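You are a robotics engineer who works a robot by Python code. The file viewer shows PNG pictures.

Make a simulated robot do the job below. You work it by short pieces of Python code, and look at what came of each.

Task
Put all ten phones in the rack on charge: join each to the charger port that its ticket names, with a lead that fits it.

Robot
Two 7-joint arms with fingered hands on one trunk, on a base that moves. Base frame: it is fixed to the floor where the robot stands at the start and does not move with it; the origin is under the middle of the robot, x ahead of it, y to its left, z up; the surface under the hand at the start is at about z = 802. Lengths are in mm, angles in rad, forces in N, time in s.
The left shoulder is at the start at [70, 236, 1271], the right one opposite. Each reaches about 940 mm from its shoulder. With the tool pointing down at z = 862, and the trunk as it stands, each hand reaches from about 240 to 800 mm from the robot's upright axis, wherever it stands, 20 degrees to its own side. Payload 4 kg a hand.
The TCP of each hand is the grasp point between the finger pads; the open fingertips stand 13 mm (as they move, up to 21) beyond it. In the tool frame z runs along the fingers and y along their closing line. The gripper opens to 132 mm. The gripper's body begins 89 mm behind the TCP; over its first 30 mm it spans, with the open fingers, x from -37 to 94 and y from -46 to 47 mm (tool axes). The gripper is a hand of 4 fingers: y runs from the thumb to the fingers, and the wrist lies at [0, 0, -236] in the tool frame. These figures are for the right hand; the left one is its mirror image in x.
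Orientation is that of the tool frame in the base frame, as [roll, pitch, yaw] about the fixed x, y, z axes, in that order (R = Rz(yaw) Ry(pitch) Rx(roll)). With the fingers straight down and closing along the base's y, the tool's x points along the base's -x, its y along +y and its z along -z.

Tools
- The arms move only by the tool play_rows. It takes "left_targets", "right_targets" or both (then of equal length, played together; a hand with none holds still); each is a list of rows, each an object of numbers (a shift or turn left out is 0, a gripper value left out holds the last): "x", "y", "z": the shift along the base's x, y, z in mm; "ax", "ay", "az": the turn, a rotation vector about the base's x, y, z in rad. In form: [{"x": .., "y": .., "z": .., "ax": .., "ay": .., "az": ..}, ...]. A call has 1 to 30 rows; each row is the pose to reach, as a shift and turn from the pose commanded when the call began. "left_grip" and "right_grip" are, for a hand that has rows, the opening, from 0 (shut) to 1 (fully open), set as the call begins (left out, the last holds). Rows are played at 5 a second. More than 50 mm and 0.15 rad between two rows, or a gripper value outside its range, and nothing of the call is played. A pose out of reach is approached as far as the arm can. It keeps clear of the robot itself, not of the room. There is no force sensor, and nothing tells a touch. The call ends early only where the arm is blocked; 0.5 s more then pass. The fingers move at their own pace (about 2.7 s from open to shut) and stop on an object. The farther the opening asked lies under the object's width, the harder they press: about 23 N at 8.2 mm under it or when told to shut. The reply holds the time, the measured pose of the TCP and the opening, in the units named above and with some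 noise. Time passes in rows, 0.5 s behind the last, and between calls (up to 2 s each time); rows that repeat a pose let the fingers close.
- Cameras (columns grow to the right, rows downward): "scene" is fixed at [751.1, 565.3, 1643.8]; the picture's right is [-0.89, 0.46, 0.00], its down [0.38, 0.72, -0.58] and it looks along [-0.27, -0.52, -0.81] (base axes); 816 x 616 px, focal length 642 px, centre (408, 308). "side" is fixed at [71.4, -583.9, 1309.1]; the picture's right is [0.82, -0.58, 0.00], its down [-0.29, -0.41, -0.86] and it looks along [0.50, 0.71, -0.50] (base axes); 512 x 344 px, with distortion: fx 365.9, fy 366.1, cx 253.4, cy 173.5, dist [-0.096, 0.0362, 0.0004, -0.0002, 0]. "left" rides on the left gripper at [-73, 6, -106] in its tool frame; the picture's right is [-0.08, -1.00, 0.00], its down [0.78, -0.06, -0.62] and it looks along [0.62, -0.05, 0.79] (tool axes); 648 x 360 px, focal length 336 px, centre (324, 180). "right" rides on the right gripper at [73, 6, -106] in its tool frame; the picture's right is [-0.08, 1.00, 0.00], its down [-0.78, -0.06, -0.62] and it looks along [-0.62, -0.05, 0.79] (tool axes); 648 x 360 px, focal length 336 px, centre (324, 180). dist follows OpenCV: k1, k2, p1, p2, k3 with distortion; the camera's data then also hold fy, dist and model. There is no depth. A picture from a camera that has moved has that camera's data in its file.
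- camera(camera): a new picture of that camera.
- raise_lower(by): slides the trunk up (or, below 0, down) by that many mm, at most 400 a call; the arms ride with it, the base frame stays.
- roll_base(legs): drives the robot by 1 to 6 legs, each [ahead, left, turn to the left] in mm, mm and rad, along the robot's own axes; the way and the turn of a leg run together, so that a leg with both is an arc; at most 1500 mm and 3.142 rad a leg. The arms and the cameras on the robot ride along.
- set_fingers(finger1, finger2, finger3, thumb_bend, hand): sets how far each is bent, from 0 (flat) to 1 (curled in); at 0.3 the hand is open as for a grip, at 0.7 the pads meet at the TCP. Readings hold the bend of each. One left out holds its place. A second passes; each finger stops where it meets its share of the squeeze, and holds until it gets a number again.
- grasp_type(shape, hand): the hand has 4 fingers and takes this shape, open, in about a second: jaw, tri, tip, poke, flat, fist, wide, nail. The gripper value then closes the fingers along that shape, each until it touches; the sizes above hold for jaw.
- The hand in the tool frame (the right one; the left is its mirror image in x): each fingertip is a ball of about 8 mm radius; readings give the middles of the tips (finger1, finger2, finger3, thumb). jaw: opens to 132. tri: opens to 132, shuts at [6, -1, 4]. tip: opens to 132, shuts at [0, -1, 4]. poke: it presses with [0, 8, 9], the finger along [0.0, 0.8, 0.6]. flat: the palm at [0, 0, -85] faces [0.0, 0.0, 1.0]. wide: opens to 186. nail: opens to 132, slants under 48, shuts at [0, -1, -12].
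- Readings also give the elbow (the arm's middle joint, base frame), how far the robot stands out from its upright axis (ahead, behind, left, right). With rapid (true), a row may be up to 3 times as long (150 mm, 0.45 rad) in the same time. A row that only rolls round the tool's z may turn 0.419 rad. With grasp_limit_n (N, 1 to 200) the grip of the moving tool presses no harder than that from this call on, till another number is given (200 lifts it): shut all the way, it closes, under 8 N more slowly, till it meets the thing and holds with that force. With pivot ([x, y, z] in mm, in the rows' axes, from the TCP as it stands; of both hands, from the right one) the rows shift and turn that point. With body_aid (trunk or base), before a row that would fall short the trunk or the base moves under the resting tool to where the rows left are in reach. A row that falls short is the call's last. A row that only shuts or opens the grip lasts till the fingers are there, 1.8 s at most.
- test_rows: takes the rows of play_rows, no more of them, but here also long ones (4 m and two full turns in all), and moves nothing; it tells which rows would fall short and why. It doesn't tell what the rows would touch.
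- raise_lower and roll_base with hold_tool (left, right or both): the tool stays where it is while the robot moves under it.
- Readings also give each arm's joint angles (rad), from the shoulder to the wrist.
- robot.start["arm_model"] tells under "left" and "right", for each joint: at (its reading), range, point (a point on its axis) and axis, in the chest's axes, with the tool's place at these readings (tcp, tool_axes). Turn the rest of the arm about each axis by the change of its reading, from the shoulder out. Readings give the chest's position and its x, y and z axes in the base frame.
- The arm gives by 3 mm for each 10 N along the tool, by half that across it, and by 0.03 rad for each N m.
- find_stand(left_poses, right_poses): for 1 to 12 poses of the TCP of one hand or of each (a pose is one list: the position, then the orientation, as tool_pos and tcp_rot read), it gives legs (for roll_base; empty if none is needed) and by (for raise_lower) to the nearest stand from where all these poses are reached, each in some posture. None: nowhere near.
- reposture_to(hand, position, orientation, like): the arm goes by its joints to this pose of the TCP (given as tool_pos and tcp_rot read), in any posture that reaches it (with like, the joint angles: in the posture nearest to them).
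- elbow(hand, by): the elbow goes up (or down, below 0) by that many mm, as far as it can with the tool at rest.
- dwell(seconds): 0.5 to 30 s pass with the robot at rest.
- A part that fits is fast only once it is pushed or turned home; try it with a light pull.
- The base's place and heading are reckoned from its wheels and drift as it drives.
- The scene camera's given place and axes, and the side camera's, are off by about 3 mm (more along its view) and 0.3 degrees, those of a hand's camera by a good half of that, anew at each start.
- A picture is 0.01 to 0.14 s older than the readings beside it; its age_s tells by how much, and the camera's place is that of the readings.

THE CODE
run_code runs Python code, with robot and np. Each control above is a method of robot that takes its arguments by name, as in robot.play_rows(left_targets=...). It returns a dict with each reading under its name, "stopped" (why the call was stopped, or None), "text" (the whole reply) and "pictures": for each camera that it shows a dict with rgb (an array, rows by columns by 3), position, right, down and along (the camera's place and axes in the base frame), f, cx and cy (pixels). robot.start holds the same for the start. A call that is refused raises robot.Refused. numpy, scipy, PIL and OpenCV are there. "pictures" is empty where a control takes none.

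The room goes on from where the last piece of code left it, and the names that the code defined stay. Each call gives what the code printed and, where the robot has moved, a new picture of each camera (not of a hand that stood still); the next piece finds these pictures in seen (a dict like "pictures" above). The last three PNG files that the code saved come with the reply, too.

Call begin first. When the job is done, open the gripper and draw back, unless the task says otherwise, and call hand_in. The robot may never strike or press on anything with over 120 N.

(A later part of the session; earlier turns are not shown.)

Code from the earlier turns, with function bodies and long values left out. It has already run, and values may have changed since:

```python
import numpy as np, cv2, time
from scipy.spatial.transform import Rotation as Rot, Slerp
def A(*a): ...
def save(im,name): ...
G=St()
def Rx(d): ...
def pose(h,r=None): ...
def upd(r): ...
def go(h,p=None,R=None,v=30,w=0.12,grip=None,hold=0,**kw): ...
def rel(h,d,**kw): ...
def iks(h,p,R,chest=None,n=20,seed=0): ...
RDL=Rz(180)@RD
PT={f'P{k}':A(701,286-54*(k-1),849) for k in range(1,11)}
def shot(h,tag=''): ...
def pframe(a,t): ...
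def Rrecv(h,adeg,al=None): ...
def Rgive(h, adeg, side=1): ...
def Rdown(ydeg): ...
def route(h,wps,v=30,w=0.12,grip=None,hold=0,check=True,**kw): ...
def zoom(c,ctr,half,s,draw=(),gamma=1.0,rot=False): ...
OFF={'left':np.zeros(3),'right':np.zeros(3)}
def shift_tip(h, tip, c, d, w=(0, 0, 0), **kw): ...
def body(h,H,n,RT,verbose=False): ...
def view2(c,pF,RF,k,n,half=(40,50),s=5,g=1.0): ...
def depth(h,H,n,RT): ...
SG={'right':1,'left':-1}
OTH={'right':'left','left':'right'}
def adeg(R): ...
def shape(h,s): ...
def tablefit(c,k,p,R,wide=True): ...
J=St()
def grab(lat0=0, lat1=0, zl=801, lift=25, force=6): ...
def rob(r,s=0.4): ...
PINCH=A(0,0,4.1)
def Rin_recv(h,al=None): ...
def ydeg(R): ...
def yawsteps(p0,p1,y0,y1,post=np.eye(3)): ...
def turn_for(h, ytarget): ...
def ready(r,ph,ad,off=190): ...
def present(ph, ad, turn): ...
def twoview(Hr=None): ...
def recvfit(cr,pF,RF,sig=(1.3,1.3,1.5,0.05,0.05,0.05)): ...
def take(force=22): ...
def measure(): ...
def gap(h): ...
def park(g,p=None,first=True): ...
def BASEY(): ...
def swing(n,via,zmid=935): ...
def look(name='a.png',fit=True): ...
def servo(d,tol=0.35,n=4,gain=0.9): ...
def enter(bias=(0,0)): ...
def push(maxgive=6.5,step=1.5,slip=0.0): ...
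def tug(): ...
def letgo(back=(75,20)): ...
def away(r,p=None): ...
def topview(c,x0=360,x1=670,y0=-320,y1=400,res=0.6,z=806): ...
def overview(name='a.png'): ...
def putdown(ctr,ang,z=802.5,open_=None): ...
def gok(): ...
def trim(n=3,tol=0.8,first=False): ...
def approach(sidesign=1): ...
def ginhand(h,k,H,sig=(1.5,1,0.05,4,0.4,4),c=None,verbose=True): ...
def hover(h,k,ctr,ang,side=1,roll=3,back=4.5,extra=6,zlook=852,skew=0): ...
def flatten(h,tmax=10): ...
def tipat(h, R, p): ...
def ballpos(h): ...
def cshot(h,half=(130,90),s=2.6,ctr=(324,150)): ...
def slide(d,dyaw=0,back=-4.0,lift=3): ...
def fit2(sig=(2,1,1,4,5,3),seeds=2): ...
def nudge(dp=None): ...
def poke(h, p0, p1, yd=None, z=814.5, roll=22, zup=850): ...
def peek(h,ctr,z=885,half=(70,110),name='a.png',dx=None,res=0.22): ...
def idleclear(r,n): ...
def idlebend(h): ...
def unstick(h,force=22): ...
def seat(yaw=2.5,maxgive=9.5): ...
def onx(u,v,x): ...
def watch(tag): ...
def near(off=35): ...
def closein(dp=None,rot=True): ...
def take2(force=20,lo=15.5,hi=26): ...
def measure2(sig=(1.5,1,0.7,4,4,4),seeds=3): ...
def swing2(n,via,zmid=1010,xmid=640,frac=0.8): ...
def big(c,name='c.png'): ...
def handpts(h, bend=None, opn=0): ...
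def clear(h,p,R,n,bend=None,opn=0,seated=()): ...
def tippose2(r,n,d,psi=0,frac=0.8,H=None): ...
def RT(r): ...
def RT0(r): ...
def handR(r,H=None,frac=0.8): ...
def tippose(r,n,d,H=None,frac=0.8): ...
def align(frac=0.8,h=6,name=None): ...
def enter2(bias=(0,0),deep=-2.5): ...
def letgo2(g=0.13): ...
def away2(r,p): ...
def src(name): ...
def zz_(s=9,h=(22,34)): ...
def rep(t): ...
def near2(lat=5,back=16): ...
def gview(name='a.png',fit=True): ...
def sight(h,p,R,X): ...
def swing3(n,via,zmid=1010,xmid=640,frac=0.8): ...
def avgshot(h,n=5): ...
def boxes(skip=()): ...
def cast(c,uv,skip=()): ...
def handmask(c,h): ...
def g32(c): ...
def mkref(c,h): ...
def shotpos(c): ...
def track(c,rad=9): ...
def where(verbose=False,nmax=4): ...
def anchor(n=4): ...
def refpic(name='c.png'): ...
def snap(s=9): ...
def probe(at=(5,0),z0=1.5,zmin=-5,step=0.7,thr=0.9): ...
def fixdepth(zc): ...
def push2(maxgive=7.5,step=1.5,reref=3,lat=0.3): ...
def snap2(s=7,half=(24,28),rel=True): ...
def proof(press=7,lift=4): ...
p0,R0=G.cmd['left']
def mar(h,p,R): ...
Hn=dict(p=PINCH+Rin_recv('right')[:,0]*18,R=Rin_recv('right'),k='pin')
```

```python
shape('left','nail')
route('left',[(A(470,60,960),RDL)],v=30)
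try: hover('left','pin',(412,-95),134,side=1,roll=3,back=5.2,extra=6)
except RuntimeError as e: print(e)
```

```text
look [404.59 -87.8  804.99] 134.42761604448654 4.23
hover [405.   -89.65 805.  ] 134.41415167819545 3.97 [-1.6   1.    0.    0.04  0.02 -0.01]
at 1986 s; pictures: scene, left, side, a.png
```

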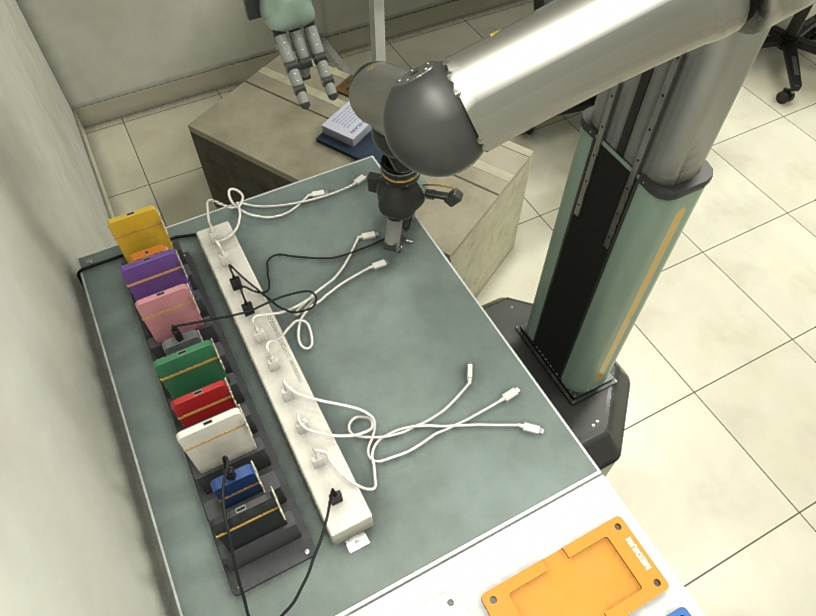

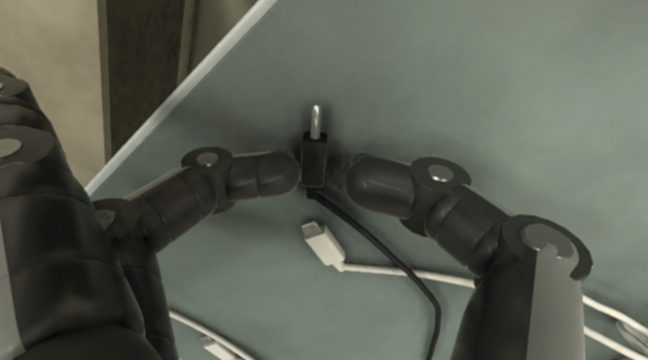

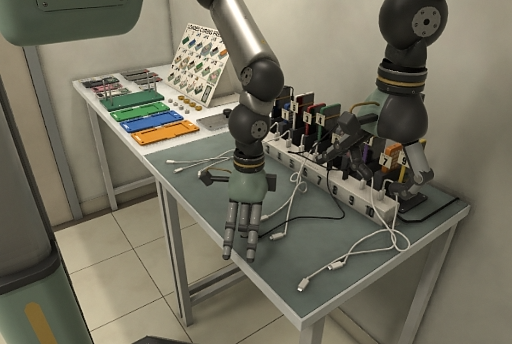

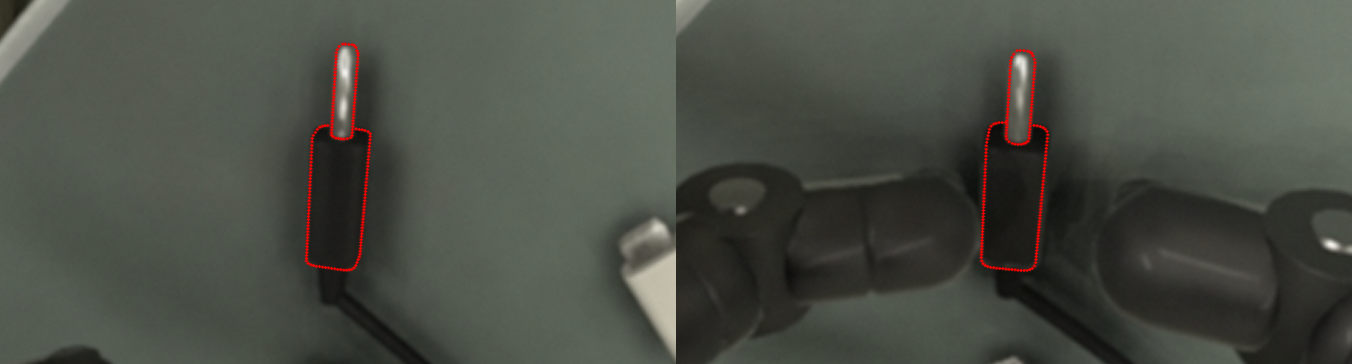

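```python
open('lib20.py','a').write('''
def rezero(h,n=4):
    ps=[];Rs=[]
    for i in range(n): upd(robot.dwell(seconds=0.5)); p,R=pose(h); ps.append(p); Rs.append(R)
    p=np.mean(ps,0); R=Rot.from_matrix(np.array(Rs)).mean().as_matrix(); print('rezero',h,p-G.cmd[h][0],np.degrees(Rot.from_matrix(R@G.cmd[h][1].T).as_rotvec())); G.cmd[h]=(p,R)
''')
exec(open('lib20.py').read()[open('lib20.py').read().index('def rezero'):])
print(J.err); rezero('left')
def rehover():
    h,k=J.h,J.k; Rg=Rgive(h,adeg(J.R)+J.skew,J.side)@Rx(-J.roll); q=J.p-J.back*J.R[:,0]
    go(h,[q[0],q[1],820],Rg,v=4,hold=3); c=shot(h); p,R,x,s=tablefit(c,k,J.p,J.R,False); print('hover',p,adeg(R),round(s,2),x[:6])
    J.p,J.R=p,R; J.err=c['tool'][0]-G.cmd[h][0]; print('err',J.err); save(zoom(c,p-8*R[:,0],(130,70),2.6,[('plug',k,p,R)]),'a.png')
rehover(); grab()
```

```text
[ 0.67  3.02 -3.1 ]
rezero left [ 0.67  2.97 -3.  ] [ 0.12  0.29 -0.03]
hover [405.61 -89.63 804.99] 134.51732604662536 4.13 [-0.41 -0.46  0.    0.05  0.1   0.1 ]
err [0.36 0.36 0.8 ]
landed z 800.9
closed 6.3 z 801.6
in giver [-6.07 -2.09 -2.55] rot [ 2.92 -0.03 -0.23] 3.08 w 4.5
at 1996 s; pictures: scene, left, side, a.png, b.png
```

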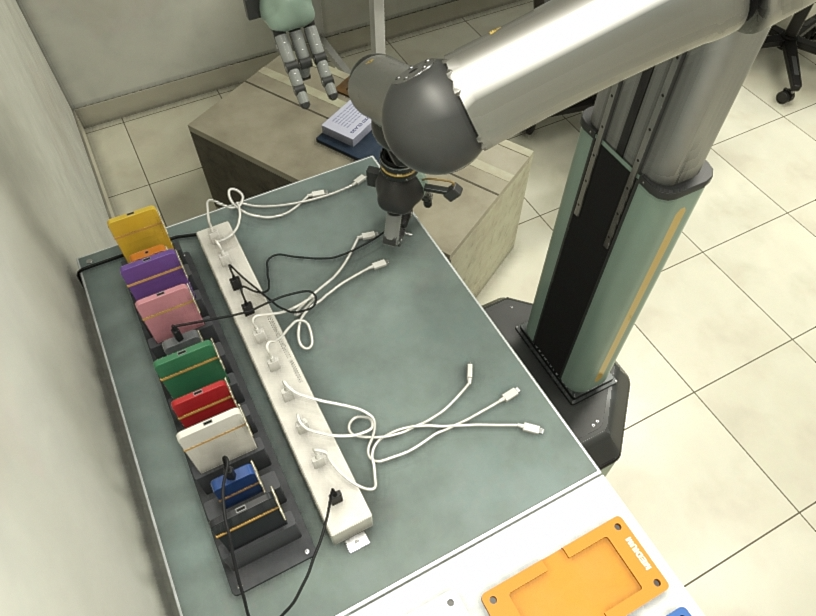

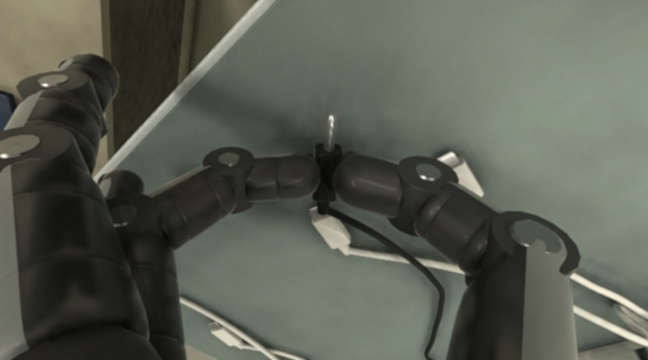

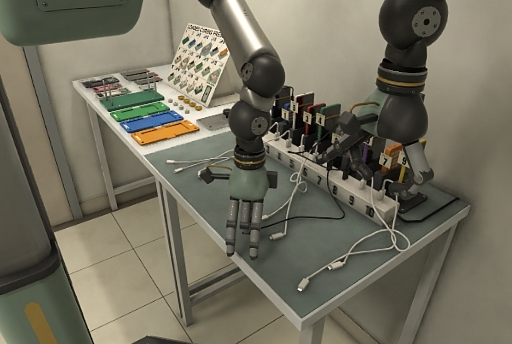

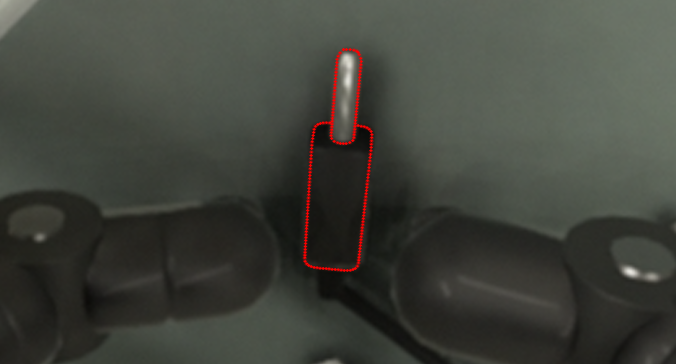

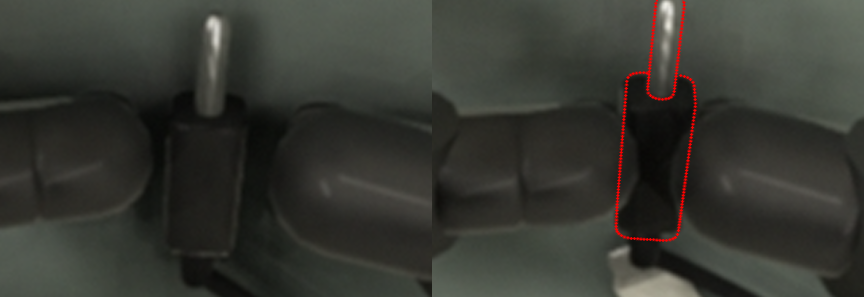

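```python
ph=(470,-75,945)
ready('right',ph,55)
present(ph,55,-1)
gview(); print(G.last['left_width'])
```

```text
in giver [-5.6  -2.11 -2.57] rot [ 4.23 -0.17 -0.06] 3.8 w 4.4
4.4
at 2009 s; pictures: scene, right, left, side, a.png
```

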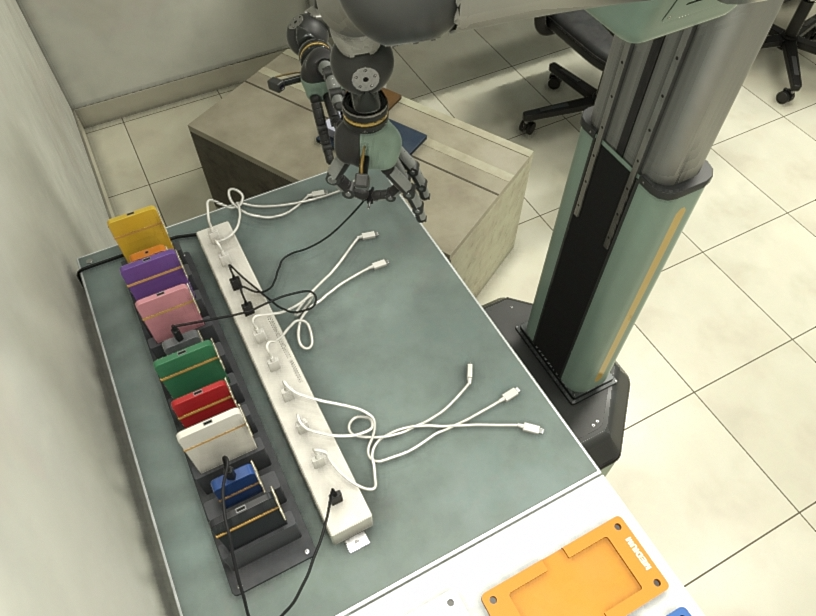

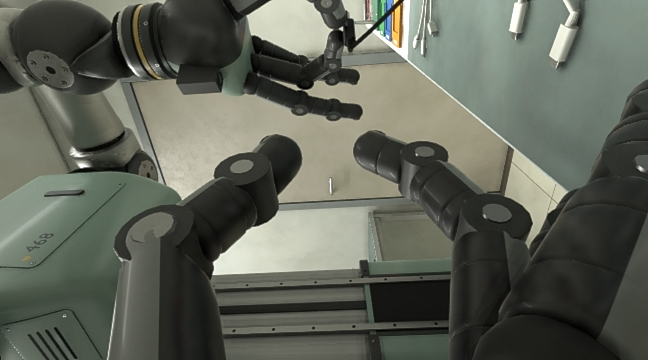

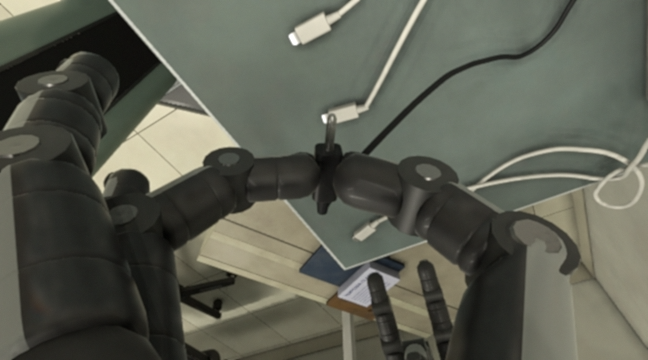

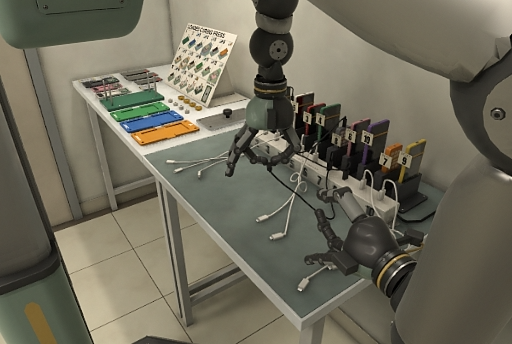

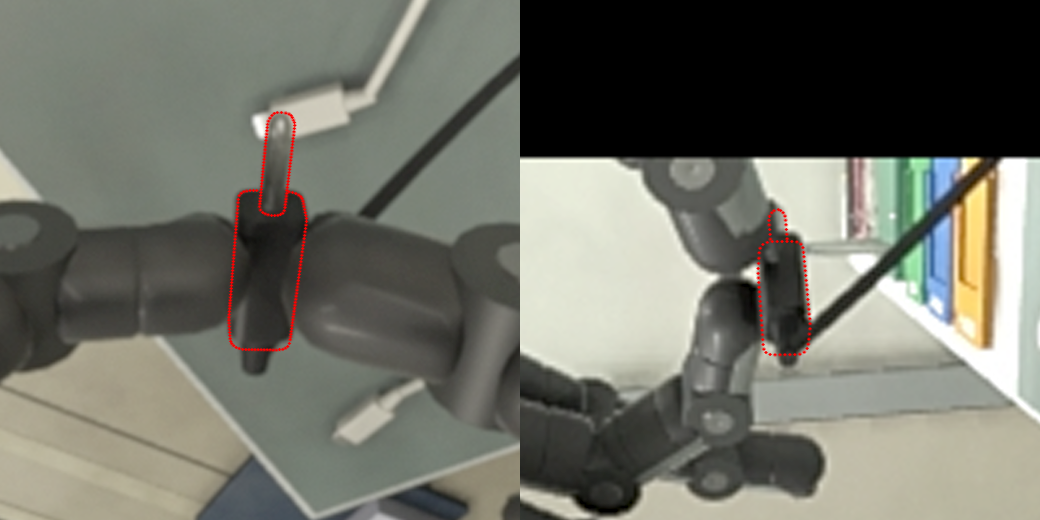

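```python
sx=J.side*SG[J.h]; Rin=Rx(J.roll)@pframe([sx,0,0],[0,0,-1]); J.Hg['R']=pframe(J.Hg['R'][:,0],Rin[:,2]-J.Hg['R'][:,0]*(Rin[:,2]@J.Hg['R'][:,0]))
near2(); fit2(sig=(2,1,1,2,5,3))
```

```text
fit2 [-0.35 -0.04 -0.68  3.52 -0.72  0.26  0.45  0.54 -0.12] 4.2 giver [-5.25 -2.16 -1.95] pinch in plug [-30.05   4.26   2.36] rot [ 3.17 -0.49  0.51]
at 2013 s; pictures: scene, right, side, a.png
```

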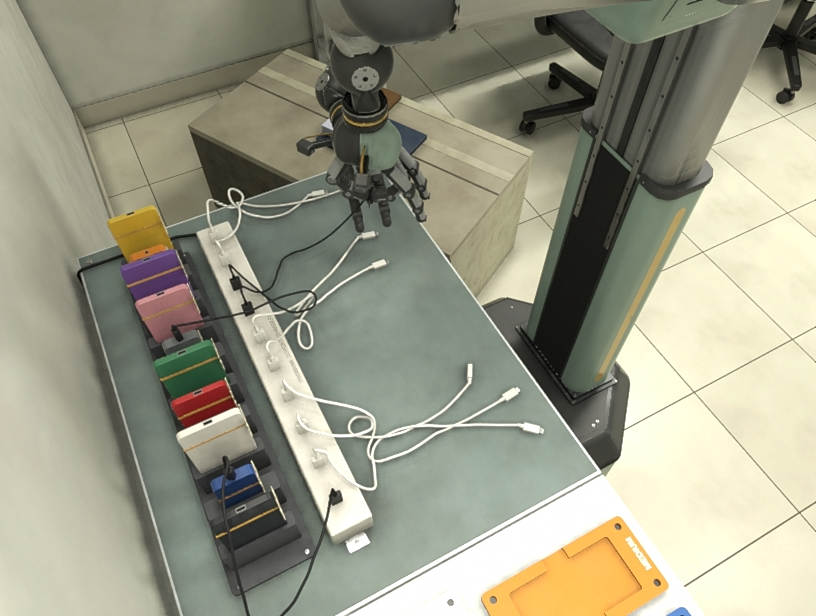

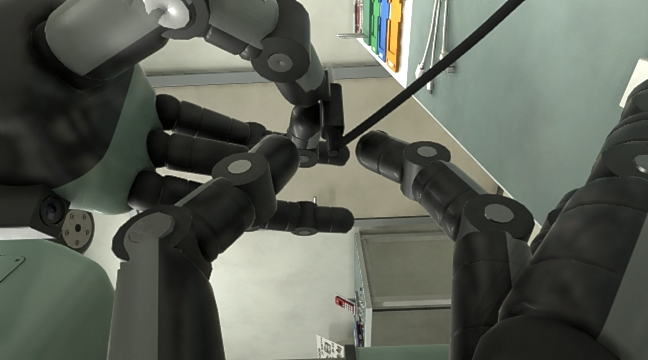

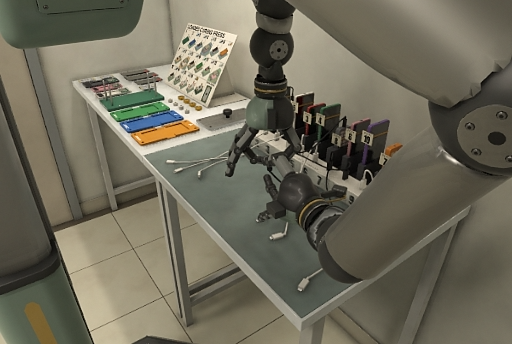

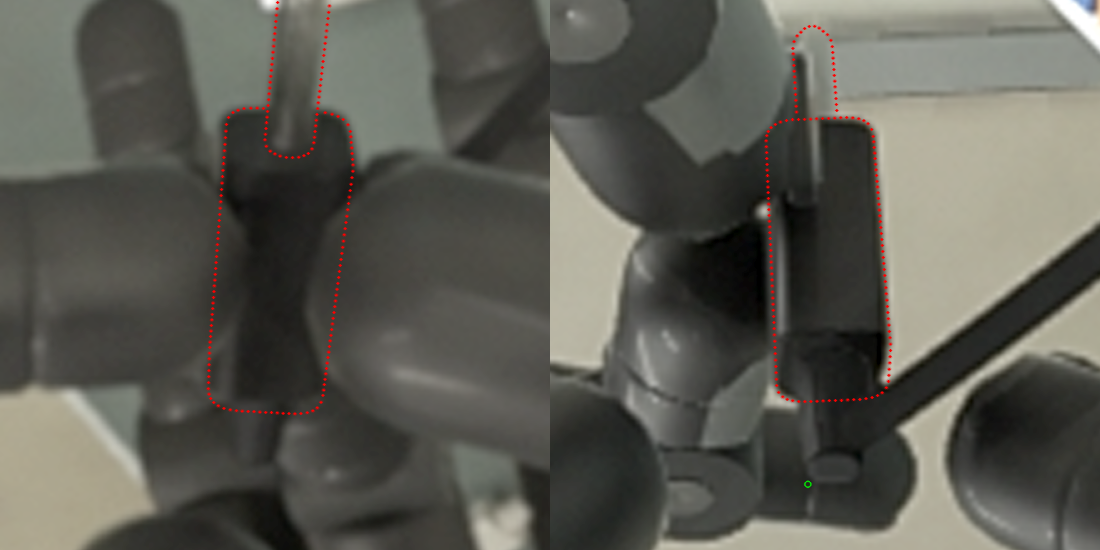

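```python
open('lib20.py','a').write('''
def closein2(dp=17.5,rot=True,dz=0):
    g=J.h; r=OTH[g]; k=J.k
    RF=J.RFh; pr,Rm=pose(r); pc,Rc=G.cmd[r]; Rr=RF@Rin_recv(r).T if rot else Rm; d=A(-dp,0,dz)-J.pin; print('closein',d)
    pin=pc+Rc@PINCH; Rn=Rr@Rm.T@Rc
    route(r,[(pin+RF@m-Rn@PINCH,Rn) for m in (d*A(0,0,1),d*A(0.9,0.3,1),d)],v=4,w=0.05,hold=2,check=False)
''')
exec(open('lib20.py').read()[open('lib20.py').read().index('def closein2'):])
closein2(17.5,rot=False); fit2(sig=(1.5,1,1,2,4,3))
```

```text
closein [12.55 -4.26 -2.36]
fit2 [ 0.51 -0.21 -1.46  4.1   0.63  1.39  0.61 -0.95 -0.14] 4.05 giver [-5.78 -2.24 -0.45] pinch in plug [-16.84   0.72   0.46] rot [7.26 0.12 1.83]
at 2015 s; pictures: scene, right, side, a.png
```

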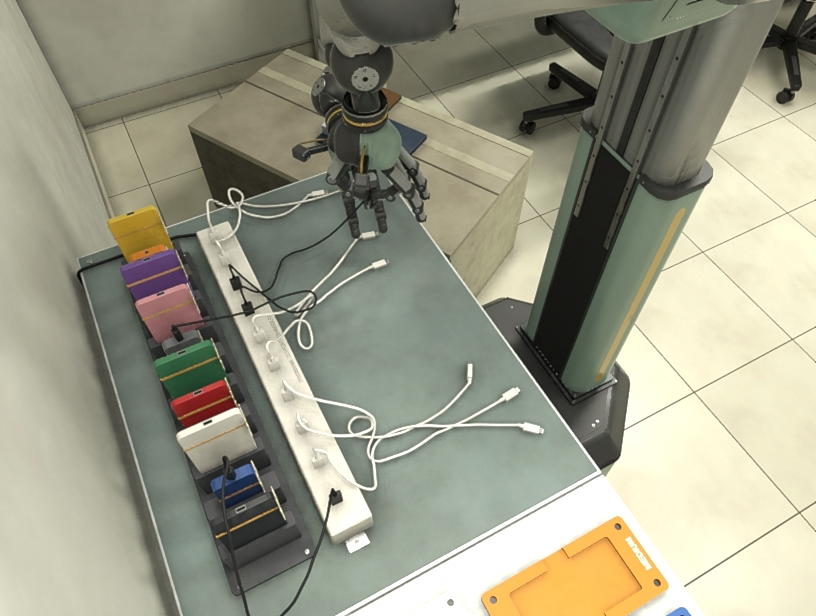

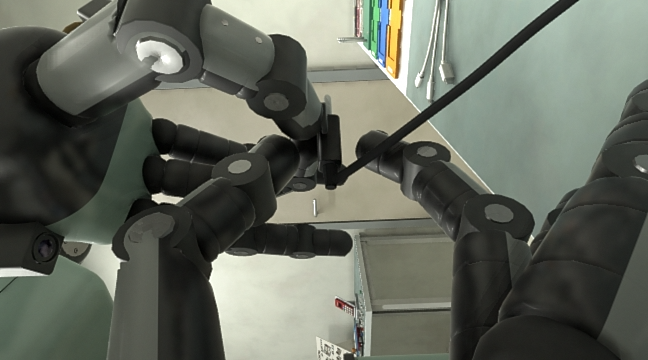

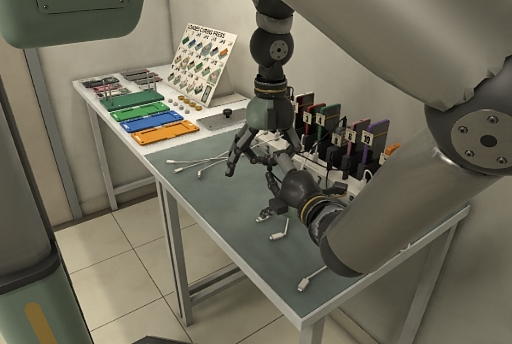

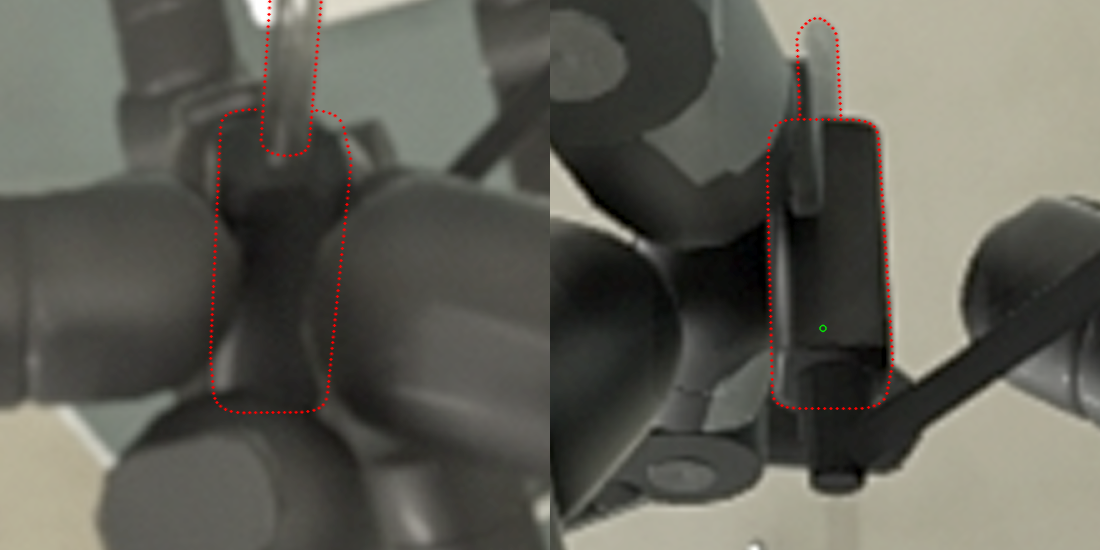

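```python
rel('right',J.RFh@A(-1.0,-0.5,0),v=2,hold=1); J.Hr['p']=J.Hr['p']+J.Hr['R']@A(1,0.5,0); take2()
```

```text
receiver gap 22.3 [[22.9, 87.4, -1.4], [0.1, 10.0, 4.9], [-23.2, 78.8, 3.4], [0.2, -12.3, 3.5]]
receiver gap 20.2 [[22.9, 87.4, -1.4], [-0.3, 9.2, 5.4], [-23.0, 78.1, 3.7], [0.0, -11.0, 3.0]]
in receiver [17.17 -0.7   0.11] rot [ 5.06 -0.91 -0.78] rel [-0.28 -1.38  0.04] 4.07
at 2024 s; pictures: scene, right, left, side, c.png, b.png
```

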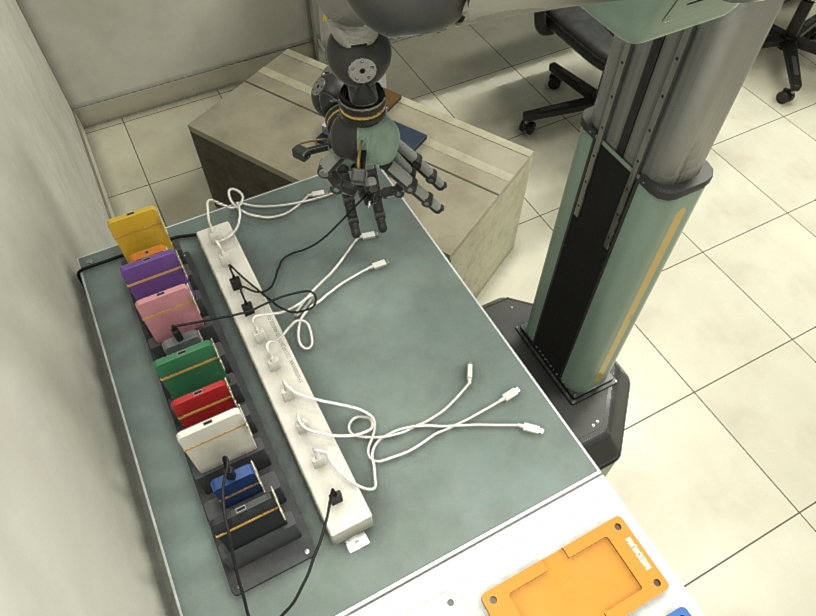

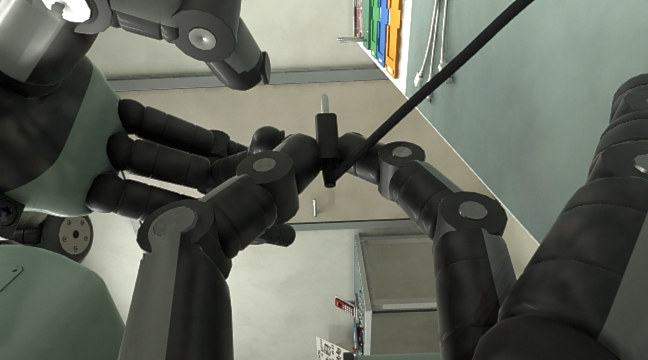

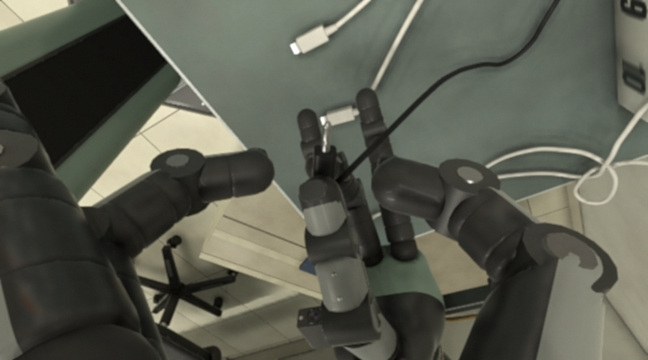

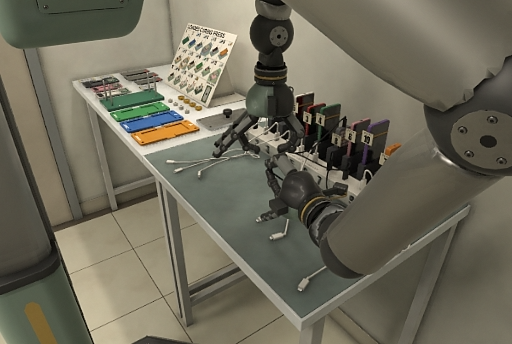

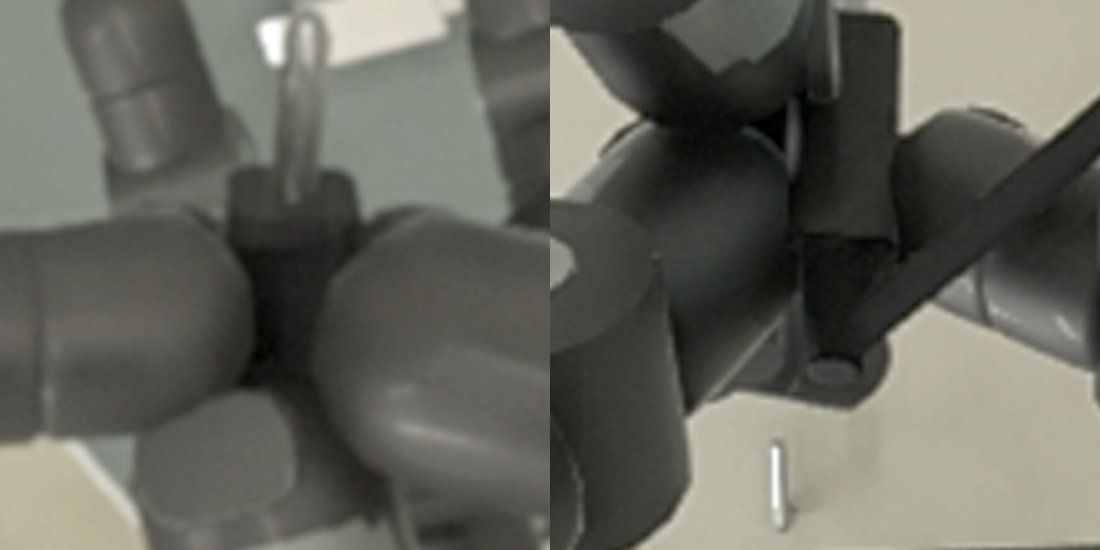

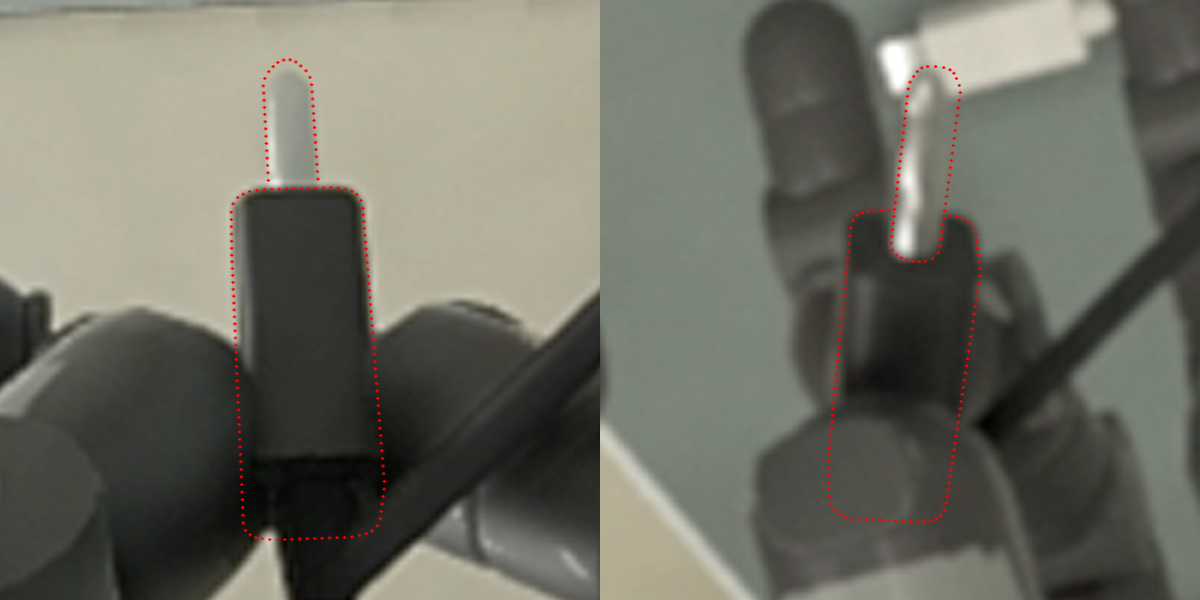

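```python
park('left',(480,300,1030))
J.psi=45; J.ref=None
swing3('orange',[(-6,0,75),(-2,0,30)])
look(); big(J.c); print(pose('right')[0]-G.cmd['right'][0],G.last['right_bend'])
```

```text
loc yellow:0.0 orange:0.1 d [0.72 2.29 1.21] [ 0.03 -0.02 -0.03]
fit [ 0.   -0.    0.07 -1.07 -1.55  0.45] 4.17
tip-socket [-0.59  3.96 30.12] tilt [-1.   -1.38 -3.99]
[ 0.28  5.42 -1.3 ] [0.0, 0.69, 0.0, 0.69]
at 2044 s; pictures: scene, right, left, side, a.png, c.png
```

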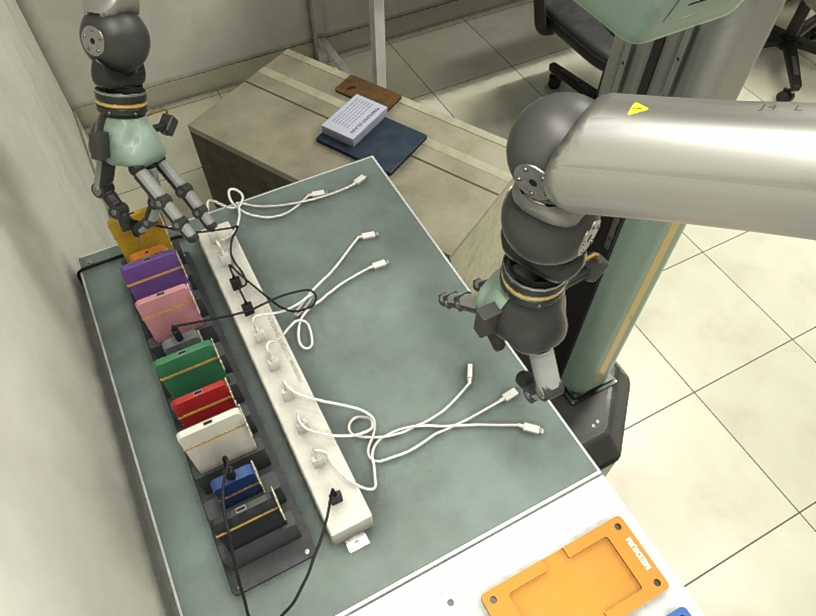

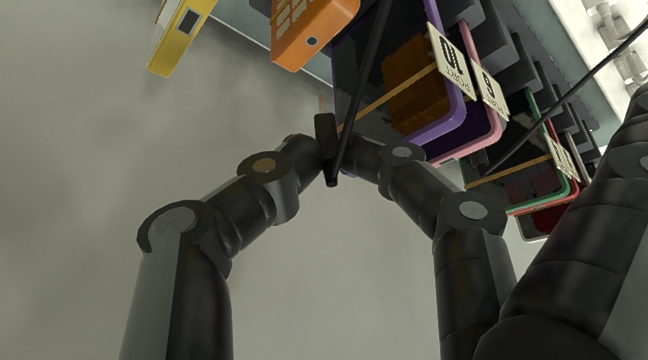

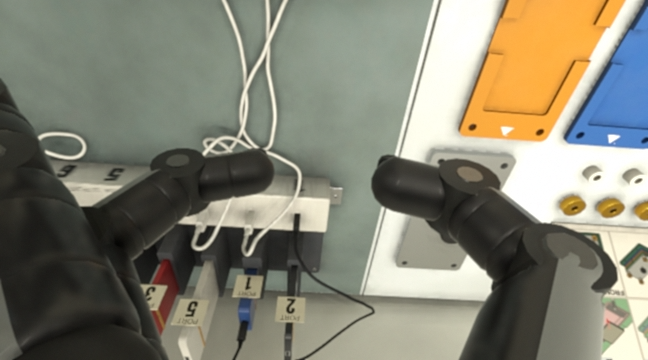

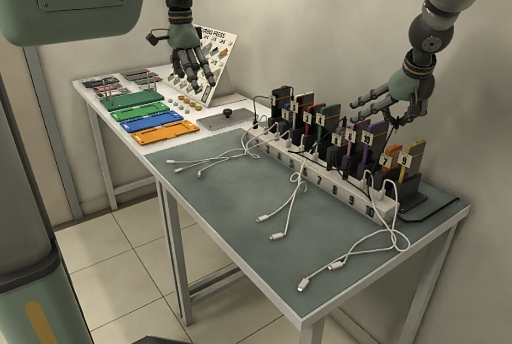

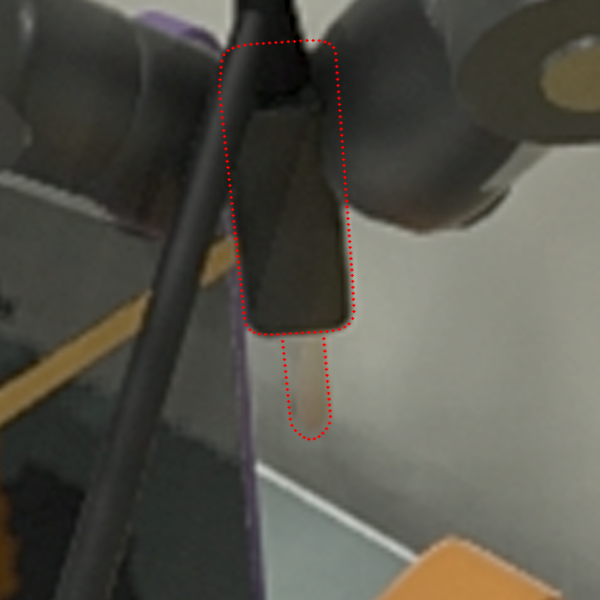

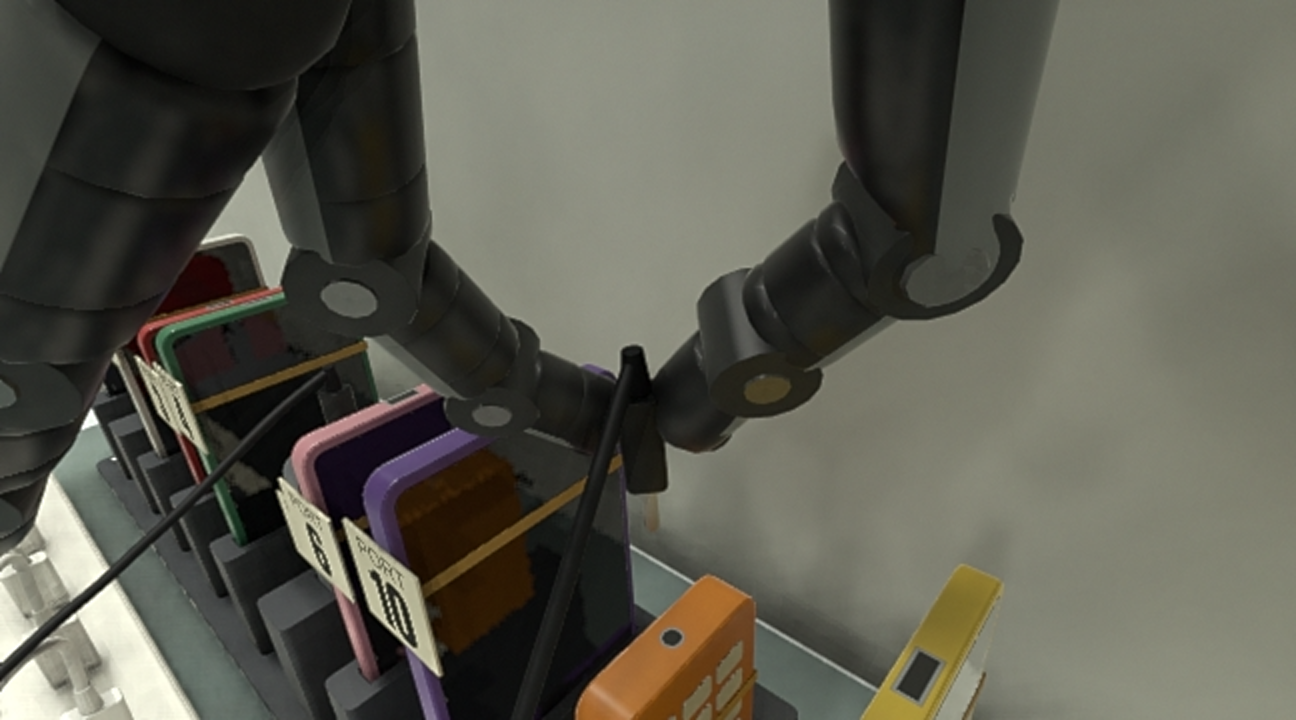

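```python
J.H=J.Hn; where(); servo(A(0,0,12),n=2,tol=0.6); look(None)
align(frac=0.85,name='c.png'); anchor(1); refpic('a.png')
zc=probe(at=(5,0)); print(zc)
```

```text
at [-0.53  0.17 12.89] lag [0.98 6.98 0.72] n 2
loc yellow:0.0 orange:0.0 d [1.27 2.6  0.39] [ 0.03 -0.02 -0.02]
fit [ 0.   -0.   -0.05  0.04  0.11 -0.22] 4.73
tip-socket [-0.7   0.17 12.89] tilt [-1.07 -1.14 -4.03]
loc yellow:0.1 orange:0.1 d [-0.07  2.47  0.49] [ 0.05 -0.01 -0.03]
fit [ 0.01 -0.   -0.04 -0.86 -0.34  2.17] 4.76
tip-socket [1.14 0.41 5.8 ] tilt [ 0.98 -2.28 -3.3 ]
loc yellow:0.1 orange:0.1 d [-0.07  2.47  0.49] [ 0.06 -0.01 -0.03]
anchor sd [0. 0. 0.] features 51
[1.14 0.41 5.8 ] 39
at [ 6.09 -0.43  6.03] lag [1.78 6.96 0.82] n 17
at [ 4.2  -0.27  1.44] lag [0.75 7.31 1.05] n 23
[ 4.81 -0.44  0.84] give [-0.21  0.08  0.61] 21
[ 4.67 -0.52  0.69] give [-0.33  0.    1.16] 21
0.6857191178322637
at 2055 s; pictures: scene, right, side, c.png, a.png, b.png
```

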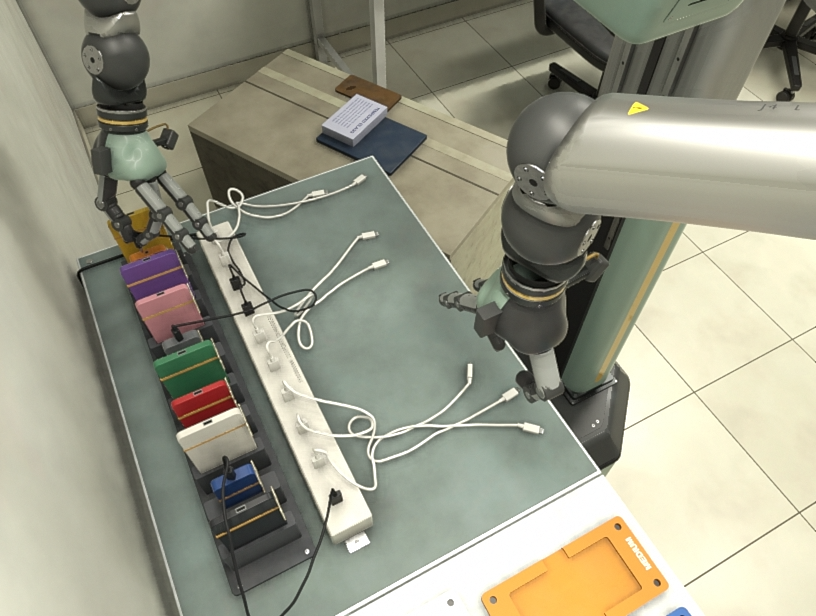

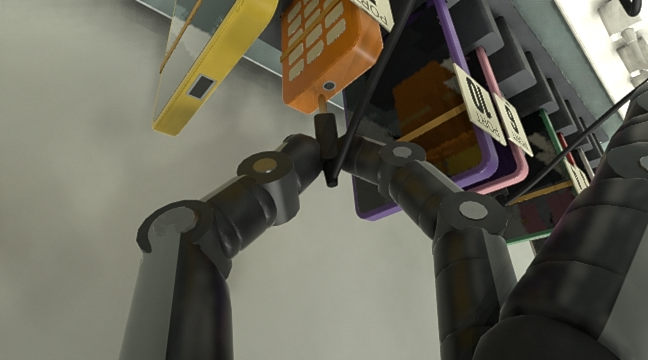

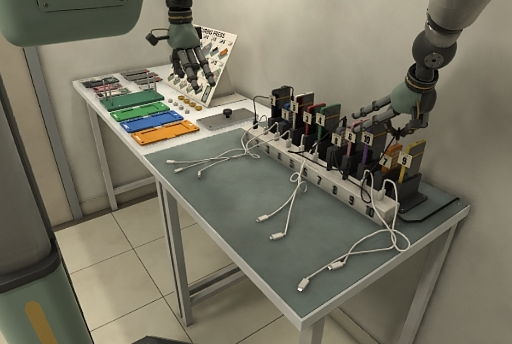

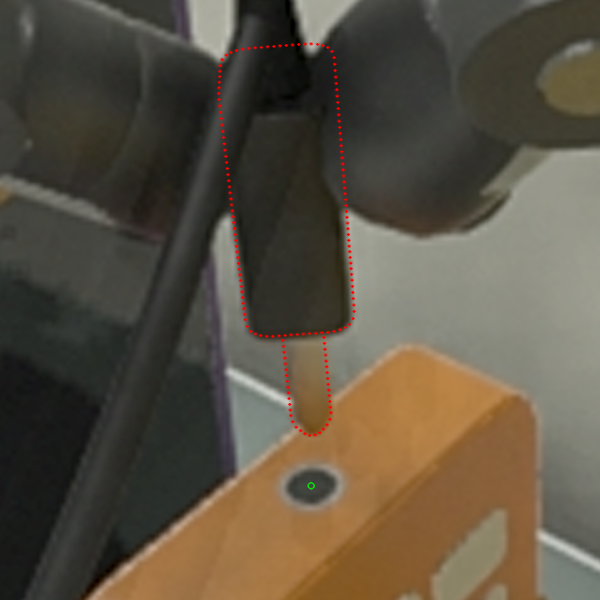

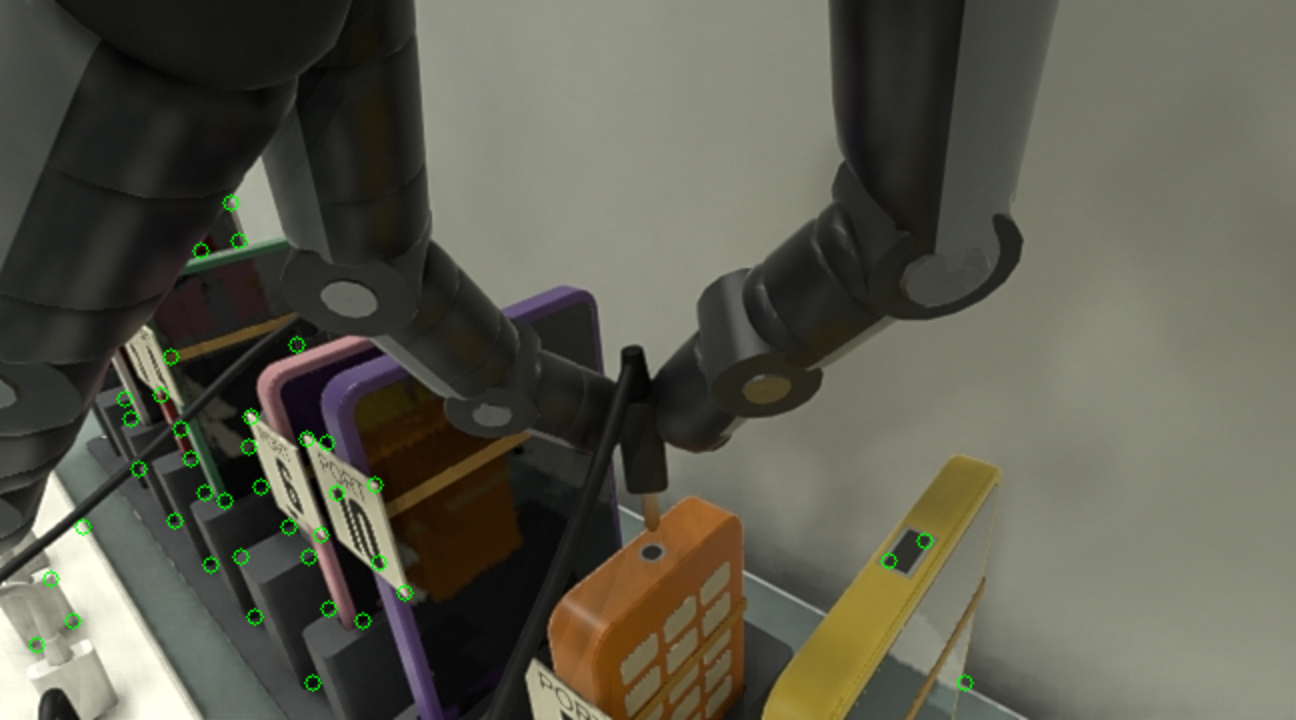

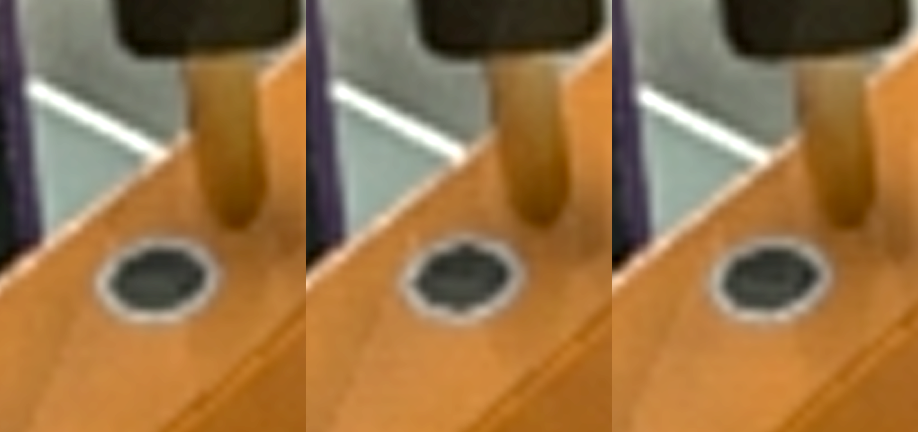

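```python
fixdepth(0.85); servo(A(J.e[0],J.e[1],2.5),n=1); J.ims=[]; enter2()
```

```text
shifted [ 0.73  0.69 -0.85] now [ 5.1  -0.08  2.01]
at [ 5.1  -0.08  2.01] lag [0.95 6.8  0.22] n 22
at [-0.09 -0.26  2.23] lag [1.66 6.58 0.68] n 28
at [-0.   -0.19  0.36] lag [1.67 6.49 0.55] n 25
in  [-0.24 -0.17 -0.5 ] give [-0.24 -0.19  0.41] n 24
in  [-0.02  0.4  -2.15] give [-0.18  0.31  0.16] n 19
at 2059 s; pictures: scene, right, side, a.png
```

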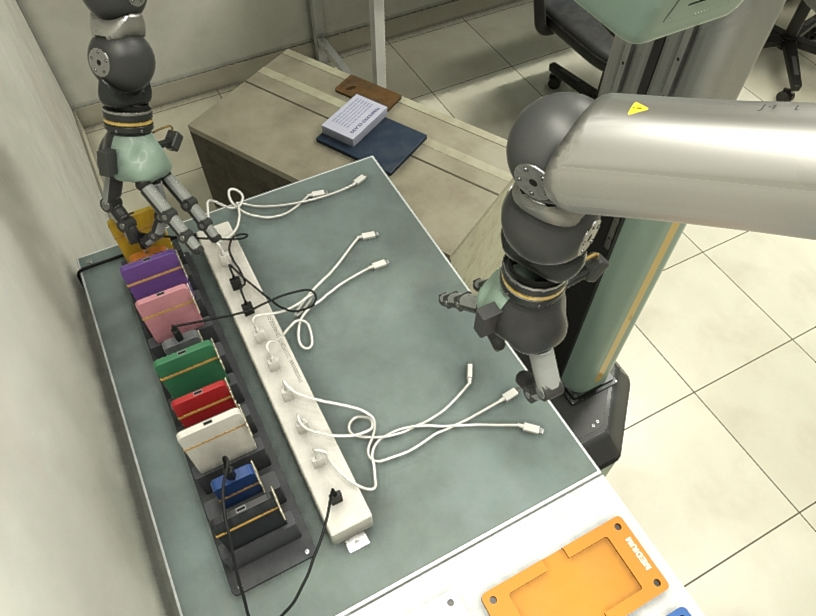

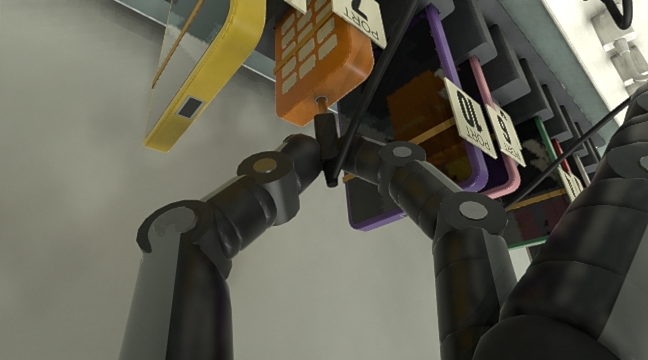

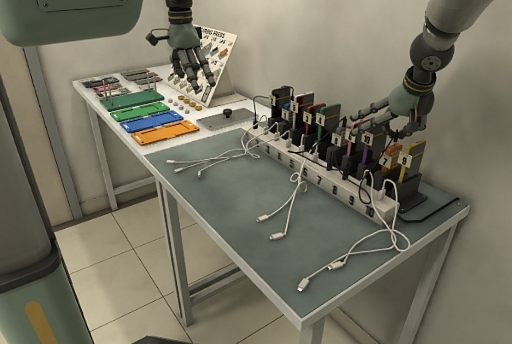

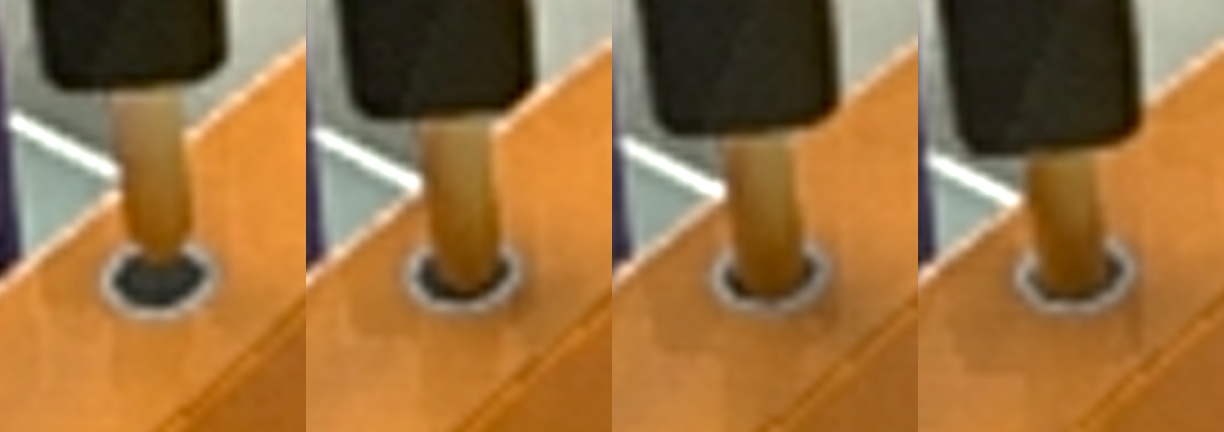

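```python
mkref(J.c,'right'); ok=push2(lat=0.15); print(ok)
if ok: proof(6,4)
```

```text
push [-0.21  0.3  -2.81] give 1.0 32
push [-0.26  0.46 -4.26] give 1.1 26
push [-0.29  0.47 -5.19] give 1.6 26
push [-0.14  0.34 -7.14] give 1.2 23
push [ 0.22  0.65 -7.66] give 2.1 22
push [ 0.19  0.06 -8.33] give 3.0 19
push [ 0.37  0.08 -9.23] give 3.6 20
push [  0.75   0.46 -10.  ] give 4.3 21
push [  0.53   0.73 -10.51] give 5.3 20
push [  0.63   0.49 -13.61] give 3.7 18
push [  0.63   0.86 -14.21] give 4.6 16
push [  0.76   0.28 -14.28] give 6.0 19
relaxed [  0.18  -0.28 -13.75] give [0.45 0.41 0.55]
True
now [  0.18  -0.28 -13.75] give [0.45 0.41 0.55] 18
press [  0.7    0.53 -14.59] give [0.82 1.12 5.7 ] 16
back [ -0.41  -0.68 -13.68] give [-0.11  0.03  0.63] 18
up [ -1.06   0.05 -11.69] give [-0.74  0.76 -1.38] 19
rest [ -0.65  -0.23 -13.39] give [-0.39  0.52  0.91] 19
at 2078 s; pictures: scene, right, side, b.png, a.png
```

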